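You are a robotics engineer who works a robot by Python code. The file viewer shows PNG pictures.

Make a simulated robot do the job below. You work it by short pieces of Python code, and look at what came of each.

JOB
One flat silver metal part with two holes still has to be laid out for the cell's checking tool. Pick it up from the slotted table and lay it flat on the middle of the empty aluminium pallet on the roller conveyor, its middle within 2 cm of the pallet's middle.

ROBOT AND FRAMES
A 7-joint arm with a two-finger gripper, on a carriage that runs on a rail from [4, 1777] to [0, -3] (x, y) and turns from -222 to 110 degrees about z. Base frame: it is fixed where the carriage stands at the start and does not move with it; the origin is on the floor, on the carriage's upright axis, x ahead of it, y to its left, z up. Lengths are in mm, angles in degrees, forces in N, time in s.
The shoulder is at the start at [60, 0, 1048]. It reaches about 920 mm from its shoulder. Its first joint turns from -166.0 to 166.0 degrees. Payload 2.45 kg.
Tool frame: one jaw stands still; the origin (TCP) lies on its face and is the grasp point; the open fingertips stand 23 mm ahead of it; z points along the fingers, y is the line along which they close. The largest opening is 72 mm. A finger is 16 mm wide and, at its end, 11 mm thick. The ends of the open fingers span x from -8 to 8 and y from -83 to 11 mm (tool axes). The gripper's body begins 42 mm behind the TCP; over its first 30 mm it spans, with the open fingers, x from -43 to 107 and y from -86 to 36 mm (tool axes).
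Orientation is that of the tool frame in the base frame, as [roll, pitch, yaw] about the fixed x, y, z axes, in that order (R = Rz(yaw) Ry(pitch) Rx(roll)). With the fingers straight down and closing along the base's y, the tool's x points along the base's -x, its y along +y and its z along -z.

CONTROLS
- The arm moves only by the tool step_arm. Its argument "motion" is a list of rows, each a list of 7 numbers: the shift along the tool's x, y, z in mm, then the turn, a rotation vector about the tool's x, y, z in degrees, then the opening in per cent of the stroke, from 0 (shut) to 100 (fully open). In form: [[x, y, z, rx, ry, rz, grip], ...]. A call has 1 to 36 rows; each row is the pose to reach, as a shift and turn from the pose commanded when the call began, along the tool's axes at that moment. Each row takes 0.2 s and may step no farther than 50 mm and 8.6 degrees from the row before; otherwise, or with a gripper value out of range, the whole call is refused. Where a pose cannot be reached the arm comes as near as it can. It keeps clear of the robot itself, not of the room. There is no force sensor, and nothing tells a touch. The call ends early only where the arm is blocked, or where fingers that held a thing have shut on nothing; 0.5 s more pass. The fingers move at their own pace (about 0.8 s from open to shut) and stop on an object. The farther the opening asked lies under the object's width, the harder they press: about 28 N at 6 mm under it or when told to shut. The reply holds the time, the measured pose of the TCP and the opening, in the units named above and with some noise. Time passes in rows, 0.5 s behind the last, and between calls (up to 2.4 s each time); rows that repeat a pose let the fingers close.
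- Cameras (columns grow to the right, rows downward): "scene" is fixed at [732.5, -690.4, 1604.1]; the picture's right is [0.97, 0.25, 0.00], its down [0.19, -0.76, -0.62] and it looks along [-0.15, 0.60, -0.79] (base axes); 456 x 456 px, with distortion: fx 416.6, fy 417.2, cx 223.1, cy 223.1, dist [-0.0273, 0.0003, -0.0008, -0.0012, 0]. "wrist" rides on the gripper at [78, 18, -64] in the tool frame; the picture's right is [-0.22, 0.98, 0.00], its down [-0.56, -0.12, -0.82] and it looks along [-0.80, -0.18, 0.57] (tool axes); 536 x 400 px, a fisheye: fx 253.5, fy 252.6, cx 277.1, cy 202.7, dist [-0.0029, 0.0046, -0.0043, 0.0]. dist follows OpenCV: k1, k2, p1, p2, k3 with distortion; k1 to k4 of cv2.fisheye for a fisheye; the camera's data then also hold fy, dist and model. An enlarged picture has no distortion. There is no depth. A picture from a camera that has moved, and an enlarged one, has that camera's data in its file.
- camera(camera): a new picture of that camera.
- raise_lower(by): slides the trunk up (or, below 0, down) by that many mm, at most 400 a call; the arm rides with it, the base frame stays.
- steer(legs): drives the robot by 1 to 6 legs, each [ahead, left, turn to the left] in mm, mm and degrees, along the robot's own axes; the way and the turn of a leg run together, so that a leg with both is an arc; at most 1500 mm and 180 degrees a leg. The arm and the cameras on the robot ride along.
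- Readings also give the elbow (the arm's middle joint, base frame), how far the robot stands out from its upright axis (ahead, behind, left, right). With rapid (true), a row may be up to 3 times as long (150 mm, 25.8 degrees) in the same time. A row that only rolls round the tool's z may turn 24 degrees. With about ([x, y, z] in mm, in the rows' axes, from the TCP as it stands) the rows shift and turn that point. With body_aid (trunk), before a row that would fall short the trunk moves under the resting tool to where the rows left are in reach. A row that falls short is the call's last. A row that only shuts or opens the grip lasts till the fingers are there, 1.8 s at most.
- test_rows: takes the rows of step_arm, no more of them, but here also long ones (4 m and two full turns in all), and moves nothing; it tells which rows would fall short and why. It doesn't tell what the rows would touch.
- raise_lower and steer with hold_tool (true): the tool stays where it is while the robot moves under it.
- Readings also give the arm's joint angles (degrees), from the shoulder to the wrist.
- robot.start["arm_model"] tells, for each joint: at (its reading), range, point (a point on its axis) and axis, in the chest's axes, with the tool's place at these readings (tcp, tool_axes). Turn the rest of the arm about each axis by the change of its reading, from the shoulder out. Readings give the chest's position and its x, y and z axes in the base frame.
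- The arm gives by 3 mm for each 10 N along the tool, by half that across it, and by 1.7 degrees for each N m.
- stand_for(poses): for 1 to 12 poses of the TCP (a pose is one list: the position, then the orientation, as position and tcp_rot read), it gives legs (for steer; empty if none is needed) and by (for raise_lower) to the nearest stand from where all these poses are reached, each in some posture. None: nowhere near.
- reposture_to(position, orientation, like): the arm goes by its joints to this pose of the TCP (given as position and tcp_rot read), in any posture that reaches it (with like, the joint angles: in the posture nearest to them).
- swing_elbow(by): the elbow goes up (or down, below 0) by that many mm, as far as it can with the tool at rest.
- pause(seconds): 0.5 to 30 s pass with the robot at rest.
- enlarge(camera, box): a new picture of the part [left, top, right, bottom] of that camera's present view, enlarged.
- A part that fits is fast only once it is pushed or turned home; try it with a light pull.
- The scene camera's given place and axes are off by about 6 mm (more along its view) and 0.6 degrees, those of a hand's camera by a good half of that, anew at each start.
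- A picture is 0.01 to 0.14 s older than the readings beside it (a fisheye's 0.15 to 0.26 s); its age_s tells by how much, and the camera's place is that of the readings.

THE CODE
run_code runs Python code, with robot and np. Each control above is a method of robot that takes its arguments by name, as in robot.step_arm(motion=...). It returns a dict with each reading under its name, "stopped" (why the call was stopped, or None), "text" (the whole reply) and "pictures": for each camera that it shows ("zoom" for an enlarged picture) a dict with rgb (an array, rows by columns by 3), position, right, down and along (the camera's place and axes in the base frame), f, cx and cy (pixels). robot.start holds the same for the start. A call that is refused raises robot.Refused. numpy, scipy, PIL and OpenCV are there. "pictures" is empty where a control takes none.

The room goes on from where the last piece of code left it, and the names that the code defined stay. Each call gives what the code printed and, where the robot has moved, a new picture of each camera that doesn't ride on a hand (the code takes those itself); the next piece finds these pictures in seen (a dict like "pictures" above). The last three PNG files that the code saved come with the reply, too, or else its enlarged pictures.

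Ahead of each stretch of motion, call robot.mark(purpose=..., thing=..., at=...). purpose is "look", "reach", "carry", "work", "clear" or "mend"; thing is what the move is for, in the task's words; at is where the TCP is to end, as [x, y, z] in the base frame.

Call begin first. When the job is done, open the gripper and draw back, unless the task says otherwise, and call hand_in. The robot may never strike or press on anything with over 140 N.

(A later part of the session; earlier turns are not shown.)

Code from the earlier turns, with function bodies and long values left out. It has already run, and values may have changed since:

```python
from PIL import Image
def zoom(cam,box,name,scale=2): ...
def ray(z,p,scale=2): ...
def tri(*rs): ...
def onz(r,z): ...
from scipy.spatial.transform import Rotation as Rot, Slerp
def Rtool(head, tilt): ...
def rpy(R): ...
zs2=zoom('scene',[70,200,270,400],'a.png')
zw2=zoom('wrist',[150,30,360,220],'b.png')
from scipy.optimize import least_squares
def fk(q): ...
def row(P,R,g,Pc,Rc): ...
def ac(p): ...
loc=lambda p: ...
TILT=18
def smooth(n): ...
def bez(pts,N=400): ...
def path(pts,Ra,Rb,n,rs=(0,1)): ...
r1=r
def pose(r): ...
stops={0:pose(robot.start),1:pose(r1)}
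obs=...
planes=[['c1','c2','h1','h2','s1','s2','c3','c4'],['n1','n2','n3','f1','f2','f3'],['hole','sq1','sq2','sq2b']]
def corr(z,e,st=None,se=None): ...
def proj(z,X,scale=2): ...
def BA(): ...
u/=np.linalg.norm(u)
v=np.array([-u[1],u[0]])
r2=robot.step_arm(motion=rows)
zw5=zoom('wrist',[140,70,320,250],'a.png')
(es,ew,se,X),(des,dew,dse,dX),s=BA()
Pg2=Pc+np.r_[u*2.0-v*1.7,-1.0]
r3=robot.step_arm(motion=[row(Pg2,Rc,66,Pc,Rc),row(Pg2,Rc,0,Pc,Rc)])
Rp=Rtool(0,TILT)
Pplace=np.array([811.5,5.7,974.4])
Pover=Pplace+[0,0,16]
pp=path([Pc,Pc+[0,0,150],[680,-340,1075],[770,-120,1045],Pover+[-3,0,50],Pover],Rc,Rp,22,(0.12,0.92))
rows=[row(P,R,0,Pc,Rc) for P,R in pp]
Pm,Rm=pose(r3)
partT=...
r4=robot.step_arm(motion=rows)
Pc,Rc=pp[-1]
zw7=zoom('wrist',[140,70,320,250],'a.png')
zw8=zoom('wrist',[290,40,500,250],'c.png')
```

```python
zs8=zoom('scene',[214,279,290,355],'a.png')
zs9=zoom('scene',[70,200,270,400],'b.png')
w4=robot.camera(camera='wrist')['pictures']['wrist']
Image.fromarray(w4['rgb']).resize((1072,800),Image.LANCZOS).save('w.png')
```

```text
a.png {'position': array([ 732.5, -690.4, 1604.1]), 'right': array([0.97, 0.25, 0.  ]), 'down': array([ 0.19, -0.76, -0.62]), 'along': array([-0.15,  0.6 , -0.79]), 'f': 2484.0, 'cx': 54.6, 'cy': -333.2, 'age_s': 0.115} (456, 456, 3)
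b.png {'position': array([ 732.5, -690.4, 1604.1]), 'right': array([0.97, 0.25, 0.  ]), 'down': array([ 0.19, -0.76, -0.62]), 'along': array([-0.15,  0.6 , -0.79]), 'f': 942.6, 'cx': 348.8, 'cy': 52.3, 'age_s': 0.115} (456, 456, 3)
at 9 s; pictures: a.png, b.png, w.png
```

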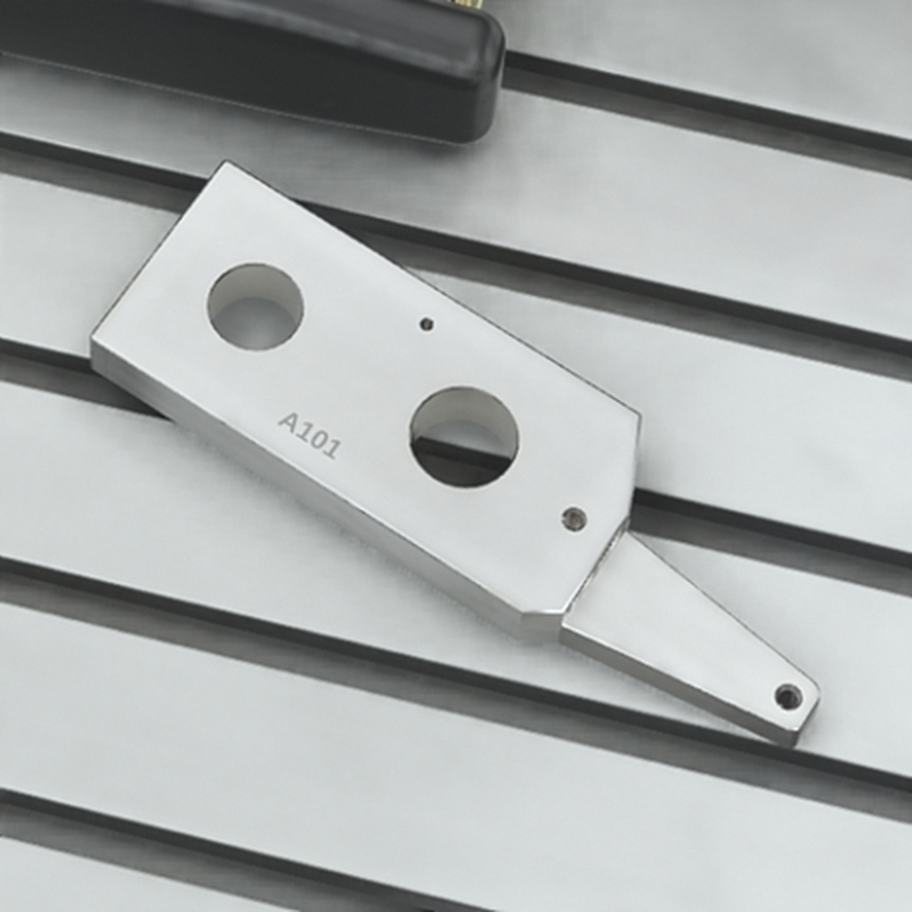

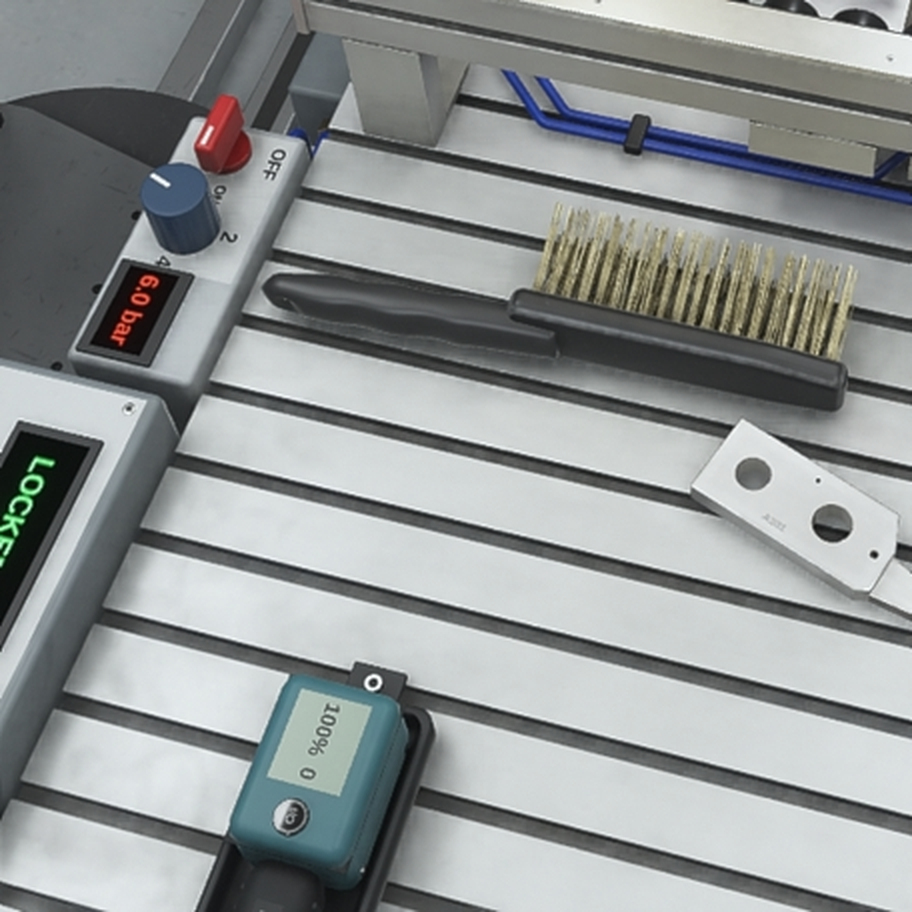

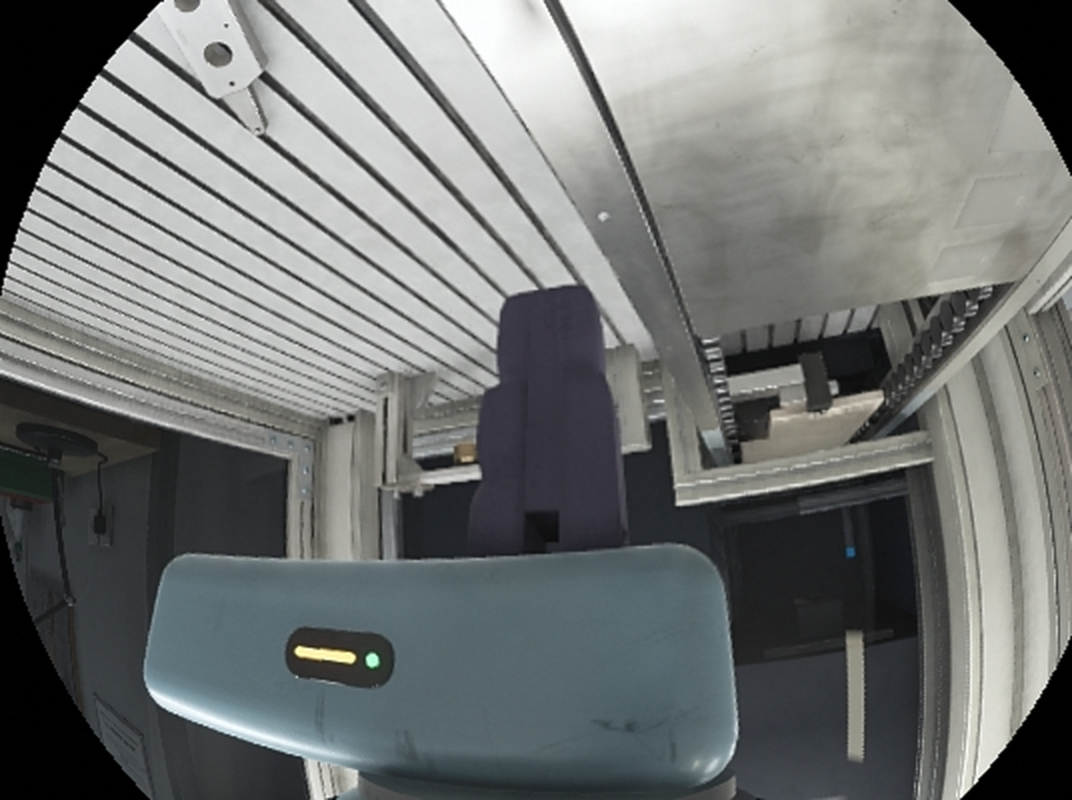

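```python
zs10=zoom('scene',[215,110,315,210],'a.png')
zw9=zoom('wrist',[70,0,150,80],'b.png')
zs11=zoom('scene',[180,225,264,309],'c.png')
c8=corr(zs8,es)
N={k:onz(ray(c8,p),820.4) for k,p in {'c1':(225,160),'c2':(91,337),'c3':(641,414),'c4':(523,613),'s1':(427,324),'s2':(574,519),'h1':(255,307),'h2':(464,437)}.items()}
print(N)
print('brush end',tri(ray(corr(zs2,es),(842,368)),ray(corr(zw2,ew,0,se[0]),(815,938))))
print('brush mid',tri(ray(corr(zs2,es),(518,297)),ray(corr(zw2,ew,0,se[0]),(778,742))))
print('bristle far',tri(ray(corr(zs2,es),(855,267)),ray(corr(zw2,ew,0,se[0]),(905,938))))
print('bristle near',tri(ray(corr(zs2,es),(558,205)),ray(corr(zw2,ew,0,se[0]),(898,745))))
```

```text
a.png {'position': array([ 732.5, -690.4, 1604.1]), 'right': array([0.97, 0.25, 0.  ]), 'down': array([ 0.19, -0.76, -0.62]), 'along': array([-0.15,  0.6 , -0.79]), 'f': 1892.3, 'cx': 36.8, 'cy': 515.0, 'age_s': 0.115} (456, 456, 3)
b.png {'position': array([ 659.2, -119.8, 1075.5]), 'right': array([0.37, 0.93, 0.07]), 'down': array([ 0.25, -0.17,  0.95]), 'along': array([ 0.89, -0.34, -0.3 ]), 'f': 343.6, 'cx': 736.7, 'cy': 736.7, 'age_s': 0.234} (536, 536, 3)
c.png {'position': array([ 732.5, -690.4, 1604.1]), 'right': array([0.97, 0.25, 0.  ]), 'down': array([ 0.19, -0.76, -0.62]), 'along': array([-0.15,  0.6 , -0.79]), 'f': 2257.0, 'cx': 233.8, 'cy': -10.0, 'age_s': 0.115} (456, 456, 3)
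{'c1': array([ 652.06, -279.61,  820.4 ]), 'c2': array([ 637.66, -318.4 ,  820.4 ]), 'c3': array([ 731.75, -309.29,  820.4 ]), 'c4': array([ 719.31, -349.25,  820.4 ]), 's1': array([ 693.04, -301.82,  820.4 ]), 's2': array([ 724.34, -330.83,  820.4 ]), 'h1': array([ 663.65, -305.97,  820.4 ]), 'h2': array([ 703.47, -320.82,  820.4 ])}
brush end (array([ 692.52, -253.78,  839.53]), [0.7, 0.7])
brush mid (array([ 536.76, -254.67,  841.07]), [0.6, 0.6])
bristle far (array([ 688.32, -204.71,  850.28]), [0.3, 0.3])
bristle near (array([ 542.09, -203.76,  849.07]), [0.2, 0.2])
at 9 s; pictures: a.png, b.png, c.png
```

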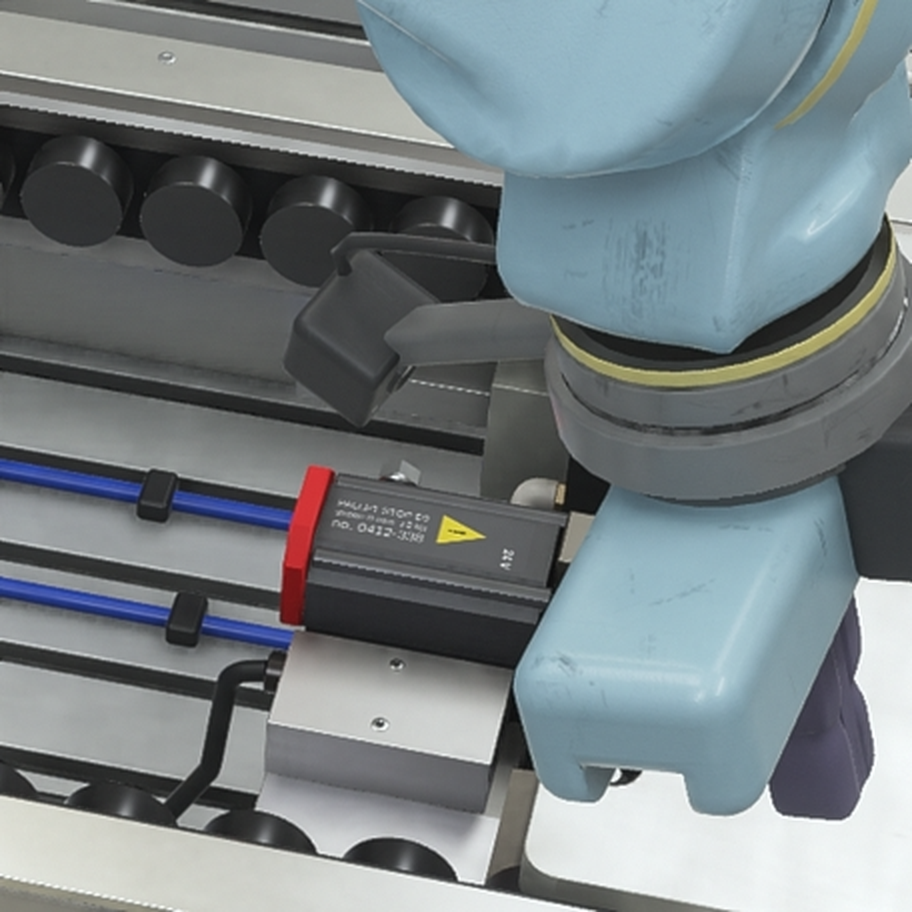

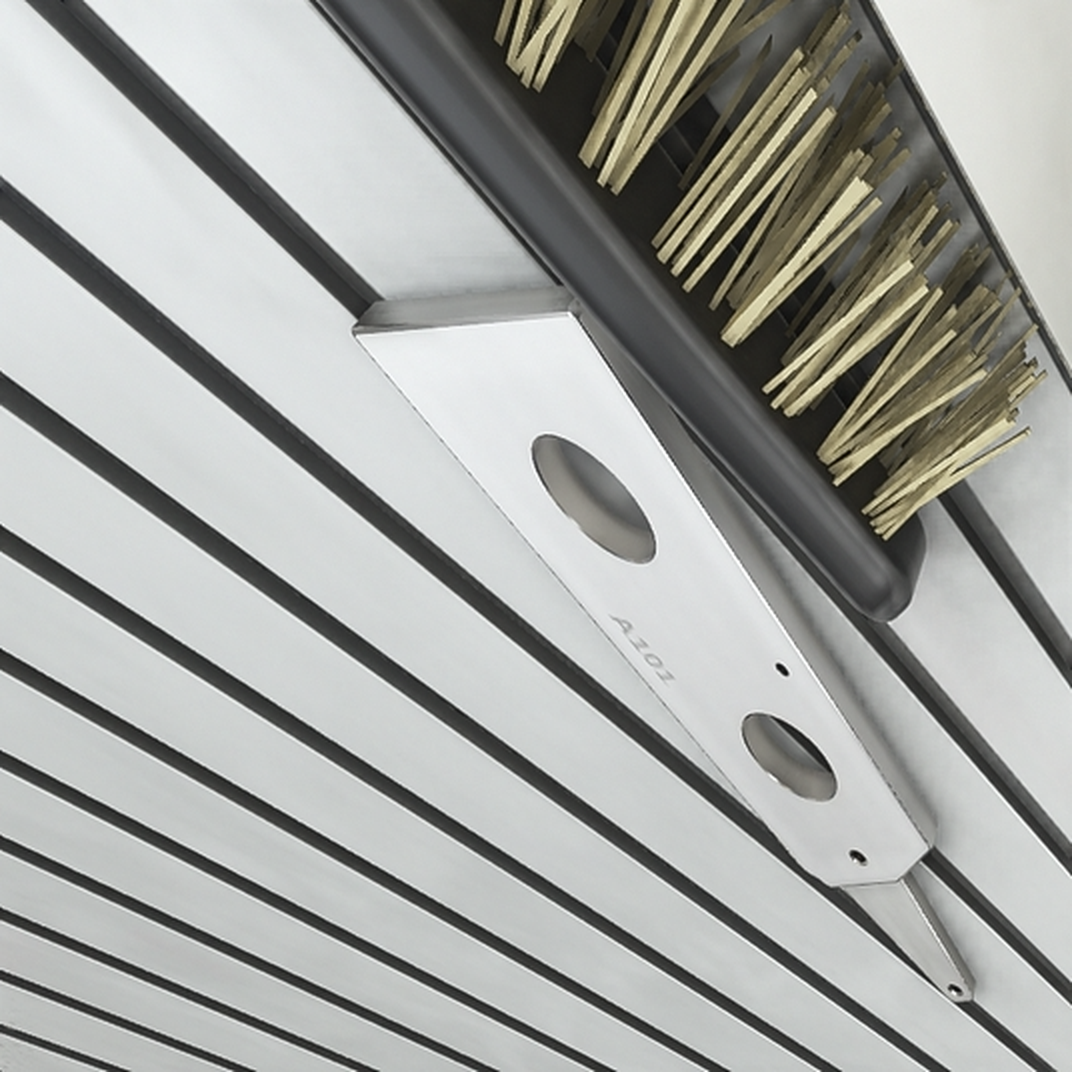

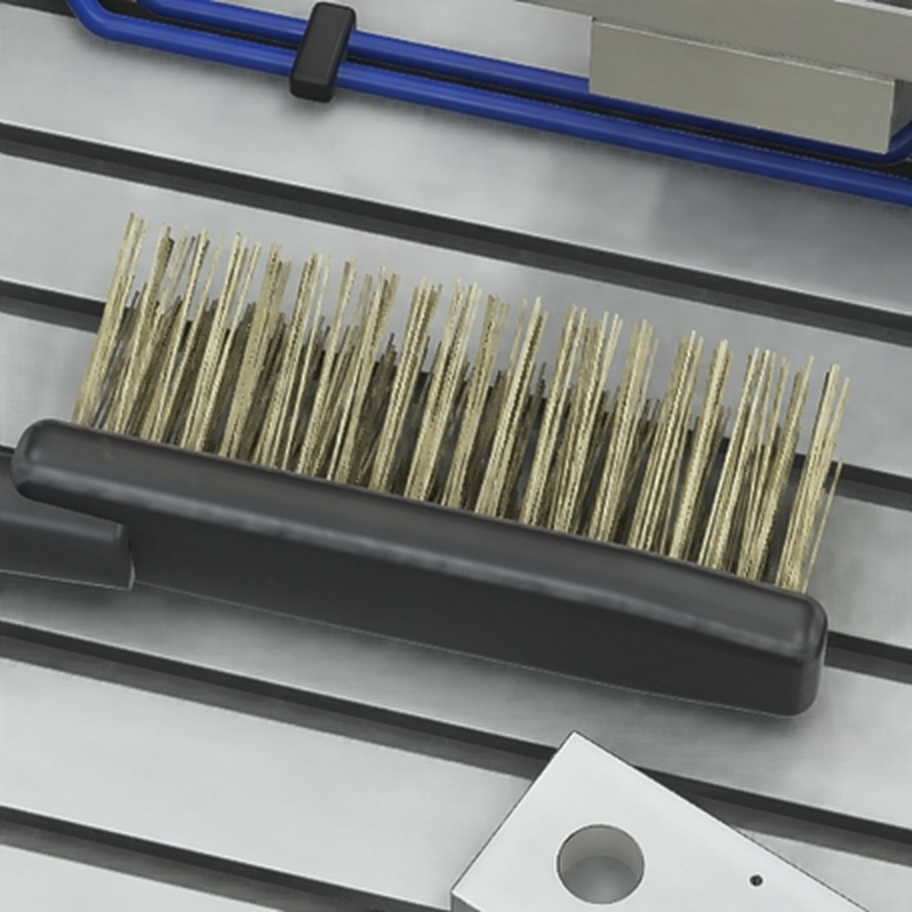

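```python
stops[3]=pose(r4)
for k,a,b in [('c1',(225,160),(570,314)),('c2',(91,337),(353,332)),('s1',(427,324),(782,669)),('s2',(574,519),(858,857)),('tip',(789,697),(955,991))]:
    obs+=[('N'+k,zs8,'s',3,a),('N'+k,zw9,'w',3,b)]
obs+=[('n2',zw7,'w',3,(963,325)),('n2',zw8,'w',3,(36,571)),('n3',zw8,'w',3,(129,768)),('f3',zw8,'w',3,(997,585))]
planes[0]+=['Nc1','Nc2','Ns1','Ns2']
(es,ew,se,X),(des,dew,dse,dX),s=BA()
print(s.cost,es,ew,se,sep='\n')
for n in ['Nc1','Nc2','Ns1','Ns2','Ntip','c2b','hole','sq2','n2']: print(n,X[n])
ztop=(X['Ns1'][2]+X['Ns2'][2])/2
N={k:onz(ray(corr(zs8,es),p),ztop) for k,p in {'c1':(225,160),'c2':(91,337),'c3':(641,414),'c4':(523,613)}.items()}
u=(N['c3']-N['c1']+N['c4']-N['c2'])[:2];u/=np.linalg.norm(u);v=np.array([-u[1],u[0]])
head=np.degrees(np.arctan2(u[1],u[0]));print(head,N)
TILT=15
Pc,Rc=pose(r4)
Rg=Rtool(head,TILT)
Pg=np.r_[N['c1'][:2]+u*55+v*3.5,808.3+4.2]-23*Rg[:,2]
pp=path([Pc,[725,-250,1035],Pg+[0,0,170],Pg+[0,2,90],Pg],Pc,Rc,15,(0,0.7))
rows=[row(P,R,min(82,(i+1)*17),Pc,Rc) for i,(P,R) in enumerate(pp)]
for P,R in pp:
    Y=np.array([P+R@t for t in [(8,11,23),(107,36,-42),(-43,36,-42),(0,60,-100)]])
    print(P,round(np.hypot(np.maximum(-172-Y[:,1],0),np.maximum(Y[:,2]-949,0)).min()))
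print(robot.test_rows(motion=rows+[row([814,6,1000],Rtool(0,TILT),80,Pc,Rc),row([814,6,973],Rtool(0,TILT),80,Pc,Rc)])['text'])
```

```text
69.55851886169125
[ 4.01  4.15  2.36 -0.26 -0.18 -0.23]
[ 1.96 -2.36 -5.69  0.03  0.03 -0.12]
[[-0.65 -0.22 -0.02  0.03  0.11 -0.03]
 [ 0.65  0.44 -0.13  0.04 -0.02  0.08]
 [-0.33  0.51  0.43 -0.02 -0.05  0.  ]
 [ 0.3  -1.09 -0.2  -0.13 -0.01 -0.06]]
Nc1 [ 651.09 -278.66  820.32]
Nc2 [ 636.83 -317.31  820.15]
Ns1 [ 692.26 -300.71  820.34]
Ns2 [ 723.77 -329.59  820.36]
Ntip [ 764.09 -349.64  816.5 ]
c2b [ 600.38 -378.26  808.22]
hole [710.59 -94.58 948.17]
sq2 [772.09  18.24 948.11]
n2 [ 817.19 -151.33  944.32]
-20.289271395190276 {'c1': array([ 651.22, -278.76,  820.35]), 'c2': array([ 637.01, -317.61,  820.35]), 'c3': array([ 731.09, -308.07,  820.35]), 'c4': array([ 718.84, -348.07,  820.35])}
Traceback (most recent call last):
  File "code18", line 18, in <module>
    pp=path([Pc,[725,-250,1035],Pg+[0,0,170],Pg+[0,2,90],Pg],Pc,Rc,15,(0,0.7))
  File "code7", line 25, in path
    sl=Slerp([0,1],Rot.from_matrix([Ra,Rb]));out=[]
                   ~~~~~~~~~~~~~~~^^^^^^^^^
ValueError: setting an array element with a sequence. The requested array has an inhomogeneous shape after 2 dimensions. The detected shape was (2, 3) + inhomogeneous part.
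at 9 s; pictures: none, as the robot has not moved
```

```python
pp=path([Pc,[725,-250,1035],Pg+[0,0,170],Pg+[0,2,90],Pg],Rc,Rg,15,(0,0.7))
rows=[row(P,R,min(82,(i+1)*17),Pc,Rc) for i,(P,R) in enumerate(pp)]
for P,R in pp:
    Y=np.array([P+R@t for t in [(8,11,23),(107,36,-42),(-43,36,-42),(0,60,-100)]])
    print(P,round(np.hypot(np.maximum(-172-Y[:,1],0),np.maximum(Y[:,2]-949,0)).min()))
print(robot.test_rows(motion=rows+[row(Pg+[0,0,170],Rg,80,Pc,Rc),row([814,6,1000],Rtool(0,TILT),80,Pc,Rc),row([814,6,973],Rtool(0,TILT),80,Pc,Rc)])['text'])
for i in range(4):
    c=robot.camera(camera='wrist');print(c.get('position'),c.get('tcp_rot'),c['pictures']['wrist']['position'])
for r in (robot.start,r1,r2,r3,r4):
    p,R,_=fk(r['joint angles']);print(p+r['chest position'],r['position'],rpy(R),r['tcp_rot'])
```

```text
[ 750.53 -158.21 1040.21] 67
[ 747.89 -167.38 1039.51] 66
[ 743.42 -182.12 1037.86] 65
[ 737.09 -201.53 1034.35] 64
[ 729.01 -224.16 1027.38] 68
[ 719.77 -247.47 1014.42] 76
[ 711.04 -267.23  993.38] 62
[ 704.73 -280.09  966.05] 48
[ 701.15 -286.85  936.78] 43
[ 699.42 -289.97  908.72] 45
[ 698.72 -291.31  883.71] 46
[ 698.49 -291.9   863.  ] 47
[ 698.45 -292.22  847.52] 47
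[ 698.44 -292.41  837.95] 47
[ 698.44 -292.48  834.72] 47
every row is in reach
None None [ 659.2 -119.8 1075.5]
None None [ 659.2 -119.8 1075.5]
None None [ 659.2 -119.8 1075.5]
None None [ 659.2 -119.8 1075.5]
[ 307.54 -258.06 1110.38] [308.0, -257.6, 1109.1] [-180.      0.03  179.96] [-179.9, 0.0, 180.0]
[ 641.43 -347.19  911.73] [641.2, -345.7, 912.0] [179.69  17.74 149.37] [179.7, 17.8, 149.4]
[ 661.25 -364.85  835.86] [660.2, -362.8, 835.2] [179.92  17.92 149.38] [180.0, 18.0, 149.4]
[ 661.84 -367.26  835.34] [661.0, -366.9, 833.8] [179.92  17.97 149.41] [180.0, 18.0, 149.4]
[ 751.03 -154.99 1039.42] [751.4, -155.1, 1040.4] [179.97  17.94 169.93] [179.9, 18.1, 169.9]
at 9 s; pictures: scene
```

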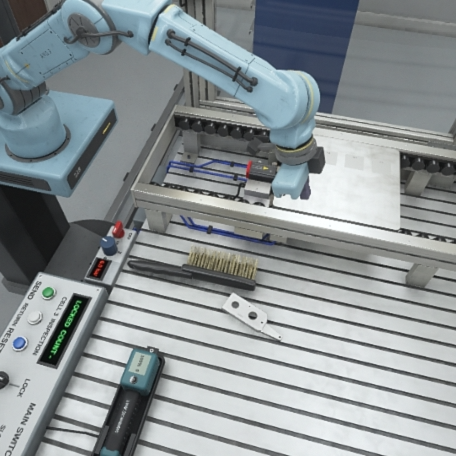

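```python
Pc=np.array([751.2,-155.05,1039.9])
Pg=Pg+np.r_[v*0.5,0.5]
pp=path([Pc,[725,-250,1035],Pg+[0,-6,170],Pg+[0,0,90],Pg],Rc,Rg,15,(0,0.7))
rows=[row(P,R,min(82,(i+1)*17),Pc,Rc) for i,(P,R) in enumerate(pp)]
robot.mark(purpose='mend',thing='flat silver metal part with two holes',at=[float(x) for x in Pg])
r5=robot.step_arm(motion=rows);print(r5['text'],Pg)
p,R,_=fk(r5['joint angles']);print(p+r5['chest position'])
Pc,Rc=pp[-1]
zw10=zoom('wrist',[140,70,320,250],'a.png')
zs12=zoom('scene',[204,265,294,355],'b.png')
zw11=zoom('wrist',[240,110,320,190],'c.png')
```

```text
time_s: 12.5
position: [696.8, -291.2, 833.9]
tcp_rot: [-179.8, 14.8, 159.7]
grip_width: 58.8
joint angles: [27.3, 64.2, 5.1, 66.1, -16.5, 40.7, -11.5]
elbow: [398.7, -172.5, 1189.3]
joints allow a turn about the tool's z of: [230.0, -180.0]
trunk travel left (down, up): [-530.0, 60.0]
robot x, y, heading: [1.1, 0.0, -0.0]
stands out: [731.0, 228.0, 1988.0, 368.0]
chest position: [0.5, 0.3, 1047.1]
chest axes: [[1.0, 0.0, -0.0001], [0.0, 1.0, 0.0], [0.0001, 0.0, 1.0]] [ 698.61 -292.01  835.22]
[ 697.77 -291.09  834.49]
a.png {'position': array([ 615.8, -242.4,  875.9]), 'right': array([0.54, 0.84, 0.05]), 'down': array([ 0.27, -0.23,  0.94]), 'along': array([ 0.8 , -0.49, -0.35]), 'f': 618.9, 'cx': 418.1, 'cy': 405.3, 'age_s': 0.252} (536, 536, 3)
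b.png {'position': array([ 732.5, -690.4, 1604.1]), 'right': array([0.97, 0.25, 0.  ]), 'down': array([ 0.19, -0.76, -0.62]), 'along': array([-0.15,  0.6 , -0.79]), 'f': 2099.0, 'cx': 96.3, 'cy': -210.8, 'age_s': 0.1} (456, 456, 3)
c.png {'position': array([ 615.8, -242.4,  875.9]), 'right': array([0.54, 0.84, 0.05]), 'down': array([ 0.27, -0.23,  0.94]), 'along': array([ 0.8 , -0.49, -0.35]), 'f': 1585.0, 'cx': 248.2, 'cy': 615.9, 'age_s': 0.252} (536, 536, 3)
at 13 s; pictures: scene, a.png, b.png, c.png
```

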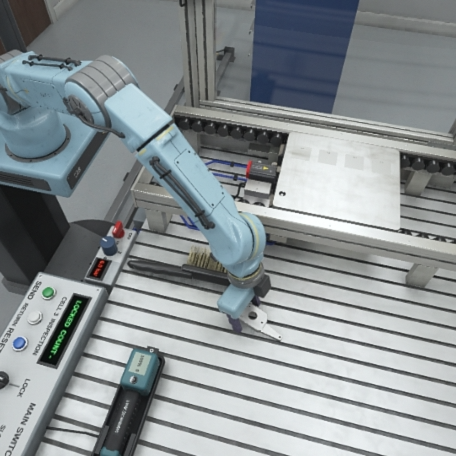

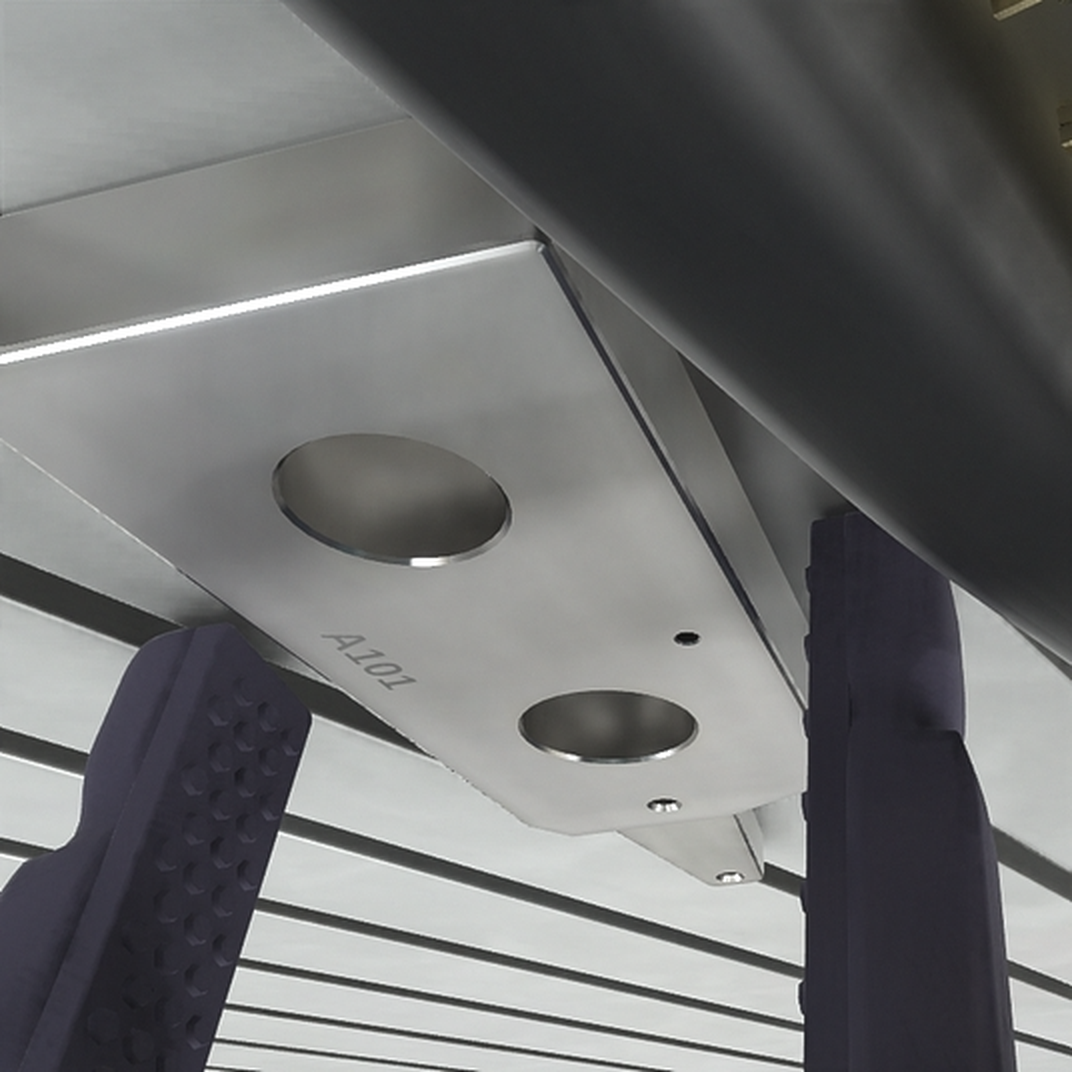

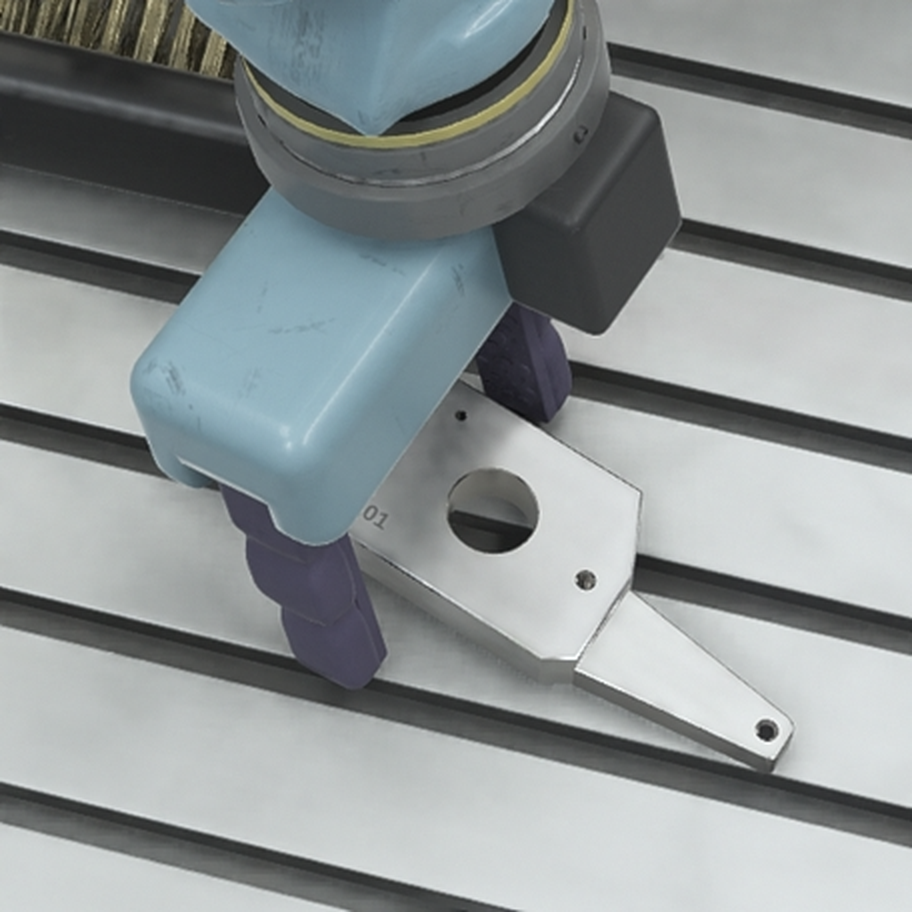

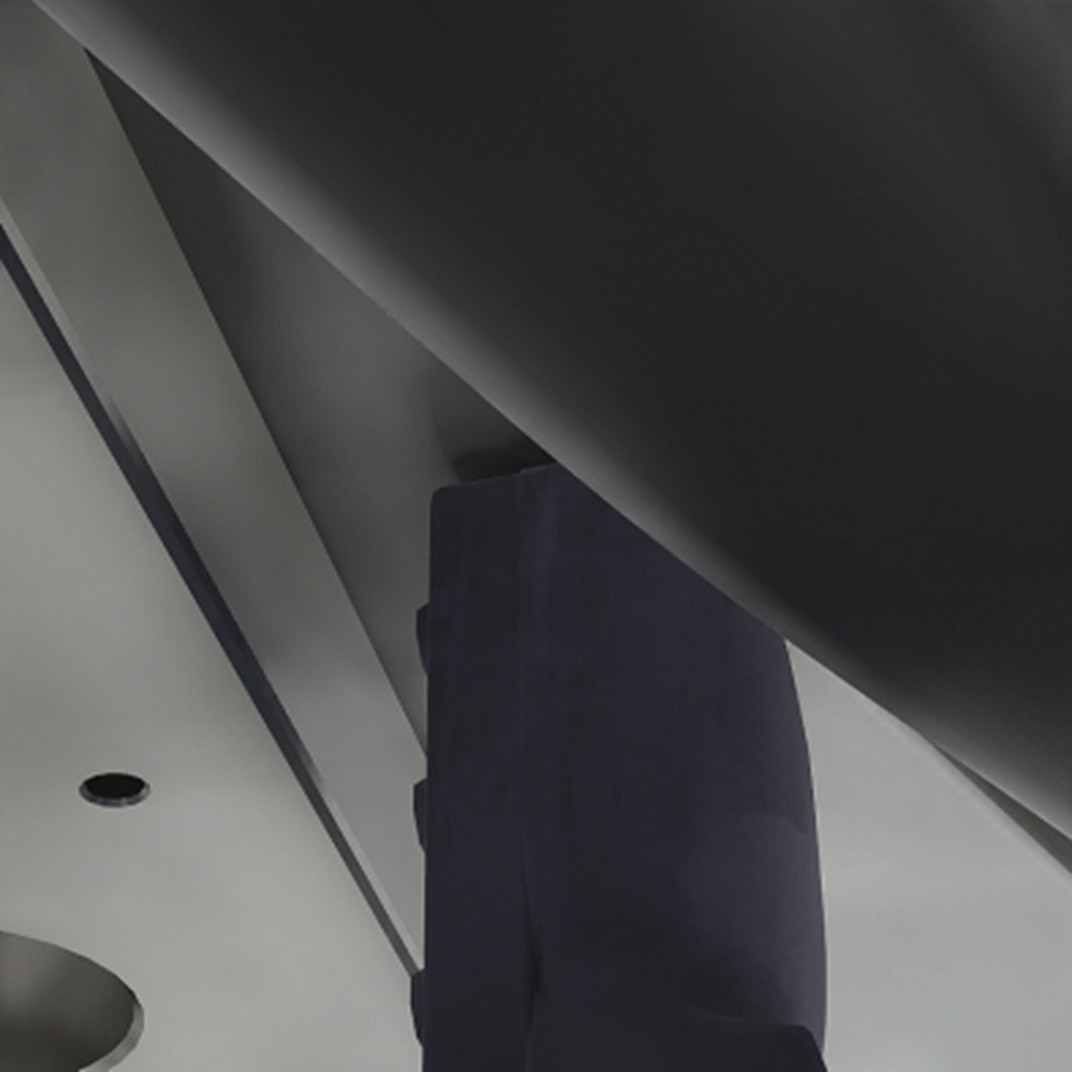

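```python
# part model (origin c1 top, x along, y left, z up)
u0=(X['c3']-X['c1']+X['c4']-X['c2']);u0[2]=0;u0/=np.linalg.norm(u0);B=np.c_[u0,[-u0[1],u0[0],0],[0,0,1]]
M={k:B.T@(X[k]-X['c1']) for k in ['c1','c2','c4','s1','s2','tip','h1','h2']}
print(M)
zc=corr(zw5,ew,2,se[2]);Pt,Rt=stops[2][0]+se[2][:3],Rot.from_rotvec(se[2][3:],degrees=True).as_matrix()@stops[2][1]
camT=dict(zw5);camT['position']=Rt.T@(zc['position']-Pt)
for k in ('right','down','along'): camT[k]=Rt.T@zc[k]
print(camT['position'],proj(camT,np.array([8,0,23.])))
def inhand(px,tilt):
    R0_=Rtool(0,tilt).T
    def f(x):
        R=R0_@Rot.from_rotvec(x[3:],degrees=True).as_matrix()
        return np.concatenate([proj(camT,R0_@x[:3]+R@(M[k]-[53,0,0]))-p for k,p in px.items()])
    s=least_squares(f,[6,0,-14,0,0,0]);return s.x,np.abs(s.fun).max()
px5={'c1':(607,280),'c2':(8,410),'s1':(730,627),'s2':(701,779),'tip':(760,841),'c4':(566,798)}
px6={'c1':(620,289),'s1':(738,647),'s2':(704,797),'tip':(761,856),'c4':(566,817)}
px10={'c1':(540,243),'s1':(687,638),'s2':(664,805),'tip':(730,877),'c4':(528,825)}
print('first open',inhand(px5,18));print('first shut',inhand(px6,18));print('now',inhand(px10,15))
```

```text
{'c1': array([0., 0., 0.]), 'c2': array([  0.3 , -41.18,  -0.26]), 'c4': array([ 87.03, -41.35,  -0.22]), 's1': array([46.02, -6.5 ,  0.08]), 's2': array([ 85.72, -22.48,   0.12]), 'tip': array([130.32, -27.11,  -4.03]), 'h1': array([ 20.14, -20.46,   0.11]), 'h2': array([ 62.63, -20.44,   0.1 ])}
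[ 83.42  19.09 -65.46] [809.14 510.95]
first open (array([  9.58,  -2.29, -15.46,  -0.06,   0.11,   0.53]), np.float64(0.7464703169056293))
first shut (array([  6.81,  -0.84, -12.13,  -0.55,   0.16,   0.12]), np.float64(1.1864607090366235))
now (array([  5.49,  -5.52, -13.41,  -0.4 ,   0.19,  -0.12]), np.float64(1.5822855807169844))
at 13 s; pictures: none, as the robot has not moved
```

```python
Pg2=Pc+np.r_[u*1.5-v*4.3,-1.0]
robot.mark(purpose='mend',thing='flat silver metal part with two holes',at=[float(x) for x in Pg2])
r6=robot.step_arm(motion=[row((Pc+Pg2)/2,Rc,74,Pc,Rc),row(Pg2,Rc,66,Pc,Rc),row(Pg2,Rc,0,Pc,Rc)]);print(r6['text'])
p,R,_=fk(r6['joint angles']);print(p+r6['chest position'],Pg2)
Pc=Pg2
zw12=zoom('wrist',[140,70,320,250],'a.png')
zs13=zoom('scene',[204,265,294,355],'b.png')
zw13=zoom('wrist',[240,110,320,190],'c.png')
```

```text
time_s: 14.1
position: [697.8, -295.5, 835.7]
tcp_rot: [-180.0, 15.0, 159.7]
grip_width: 41.1
joint angles: [27.8, 64.6, 5.4, 65.3, -16.5, 41.3, -12.2]
elbow: [403.7, -175.4, 1187.7]
joints allow a turn about the tool's z of: [230.0, -180.0]
trunk travel left (down, up): [-530.0, 60.0]
robot x, y, heading: [1.1, 0.0, -0.0]
stands out: [731.0, 228.0, 1988.0, 373.0]
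chest position: [0.3, 0.4, 1047.1]
chest axes: [[1.0, 0.0, 0.0002], [0.0, 1.0, -0.0001], [-0.0002, 0.0001, 1.0]]
[ 697.79 -295.12  833.79] [ 698.53 -296.57  834.22]
a.png {'position': array([ 615.4, -247. ,  875.6]), 'right': array([0.54, 0.84, 0.06]), 'down': array([ 0.27, -0.23,  0.94]), 'along': array([ 0.8 , -0.49, -0.35]), 'f': 618.9, 'cx': 418.1, 'cy': 405.3, 'age_s': 0.221} (536, 536, 3)
b.png {'position': array([ 732.5, -690.4, 1604.1]), 'right': array([0.97, 0.25, 0.  ]), 'down': array([ 0.19, -0.76, -0.62]), 'along': array([-0.15,  0.6 , -0.79]), 'f': 2099.0, 'cx': 96.3, 'cy': -210.8, 'age_s': 0.102} (456, 456, 3)
c.png {'position': array([ 615.4, -247. ,  875.6]), 'right': array([0.54, 0.84, 0.06]), 'down': array([ 0.27, -0.23,  0.94]), 'along': array([ 0.8 , -0.49, -0.35]), 'f': 1585.0, 'cx': 248.2, 'cy': 615.9, 'age_s': 0.221} (536, 536, 3)
at 14 s; pictures: scene, a.png, b.png, c.png
```

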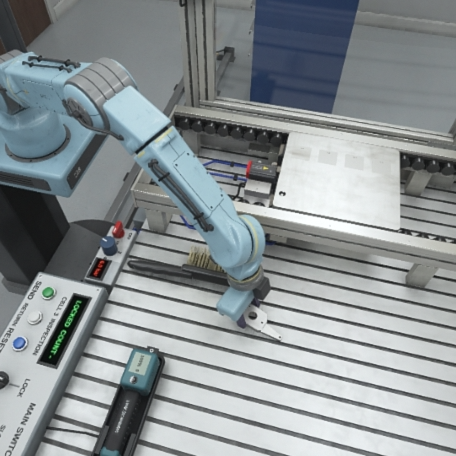

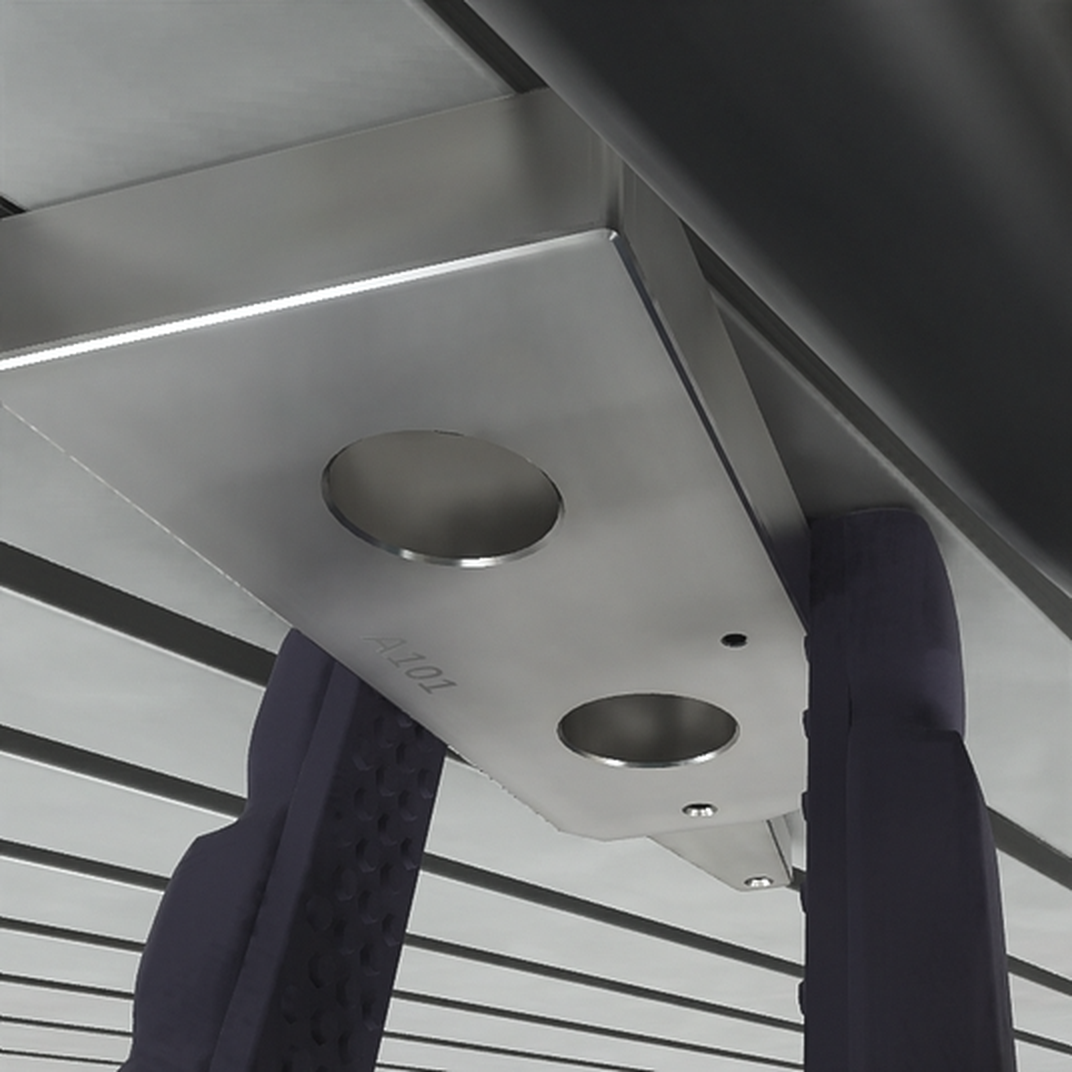

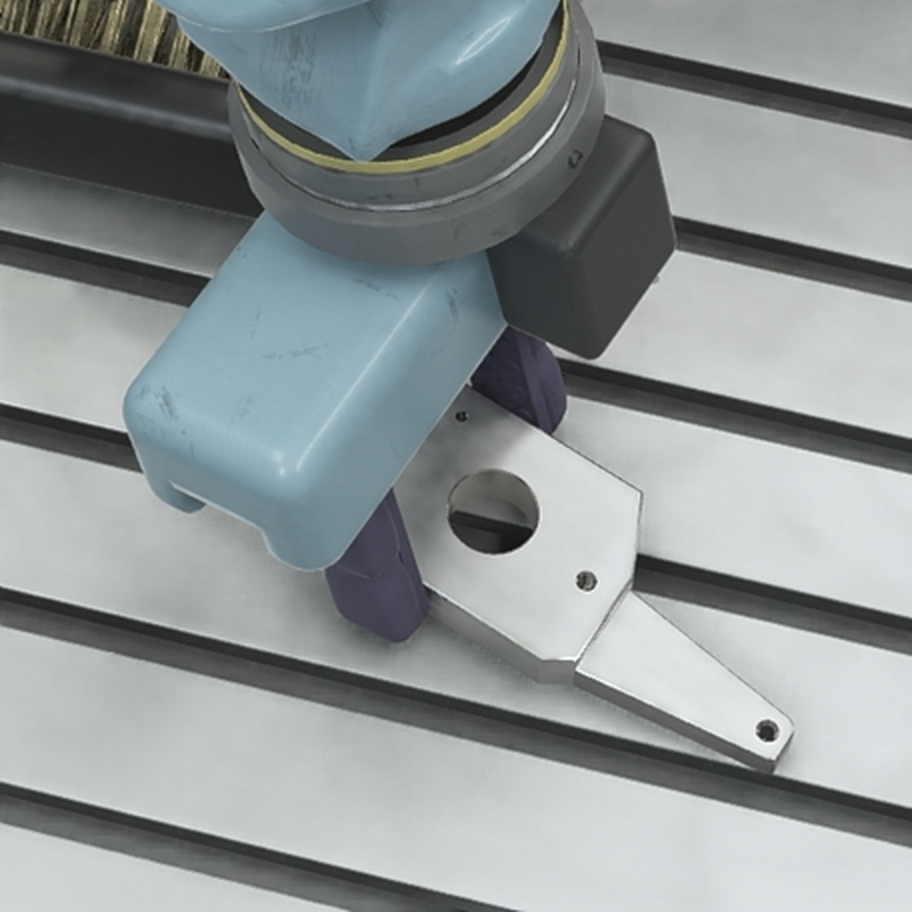

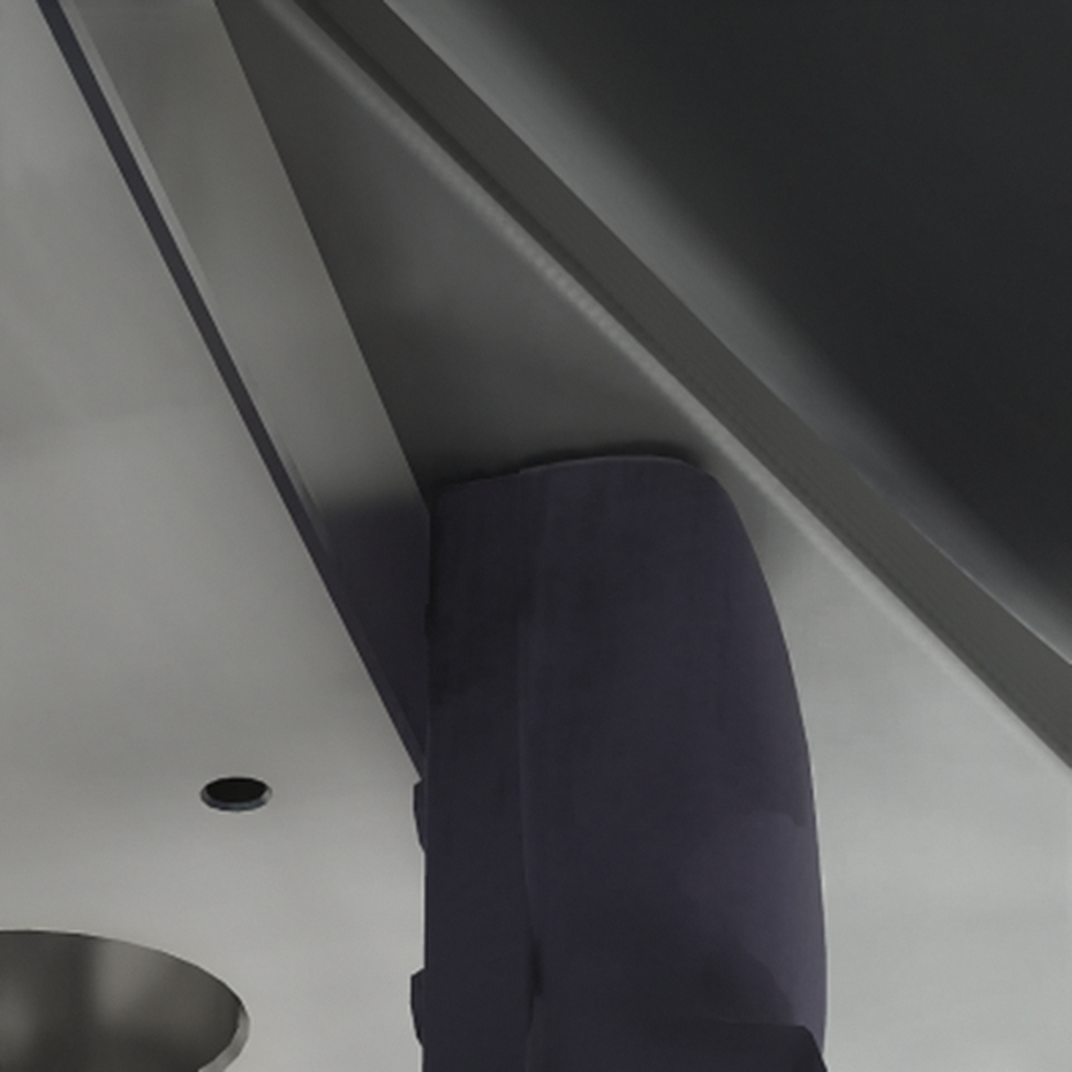

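```python
Pgrip=Pc.copy()
Pl=Pc+[0,0,15]
robot.mark(purpose='mend',thing='flat silver metal part with two holes',at=[float(x) for x in Pl])
pp=path([Pc,Pl],Rc,Rc,4)
r7=robot.step_arm(motion=[row(P,R,0,Pc,Rc) for P,R in pp]);print(r7['text'])
p,R,_=fk(r7['joint angles']);print(p+r7['chest position'],Pl)
Pc=Pl
zw14=zoom('wrist',[140,70,320,250],'a.png')
zw15=zoom('wrist',[240,110,320,190],'c.png')
```

```text
time_s: 15.2
position: [697.8, -295.3, 848.3]
tcp_rot: [-180.0, 14.9, 159.7]
grip_width: 41.1
joint angles: [27.9, 63.2, 5.4, 65.7, -16.6, 42.5, -12.7]
elbow: [395.9, -174.5, 1195.3]
joints allow a turn about the tool's z of: [230.0, -180.0]
trunk travel left (down, up): [-530.0, 60.0]
robot x, y, heading: [1.1, 0.0, -0.0]
stands out: [730.0, 228.0, 1988.0, 373.0]
chest position: [0.6, 0.3, 1047.1]
chest axes: [[1.0, 0.0, -0.0001], [0.0, 1.0, 0.0], [0.0001, 0.0, 1.0]]
[ 697.16 -295.89  847.87] [ 698.53 -296.57  849.22]
a.png {'position': array([ 614.8, -247.1,  888.9]), 'right': array([0.54, 0.84, 0.06]), 'down': array([ 0.27, -0.23,  0.94]), 'along': array([ 0.8 , -0.49, -0.35]), 'f': 618.9, 'cx': 418.1, 'cy': 405.3, 'age_s': 0.239} (536, 536, 3)
c.png {'position': array([ 614.8, -247.1,  888.9]), 'right': array([0.54, 0.84, 0.06]), 'down': array([ 0.27, -0.23,  0.94]), 'along': array([ 0.8 , -0.49, -0.35]), 'f': 1585.0, 'cx': 248.2, 'cy': 615.9, 'age_s': 0.239} (536, 536, 3)
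at 15 s; pictures: scene, a.png, c.png
```

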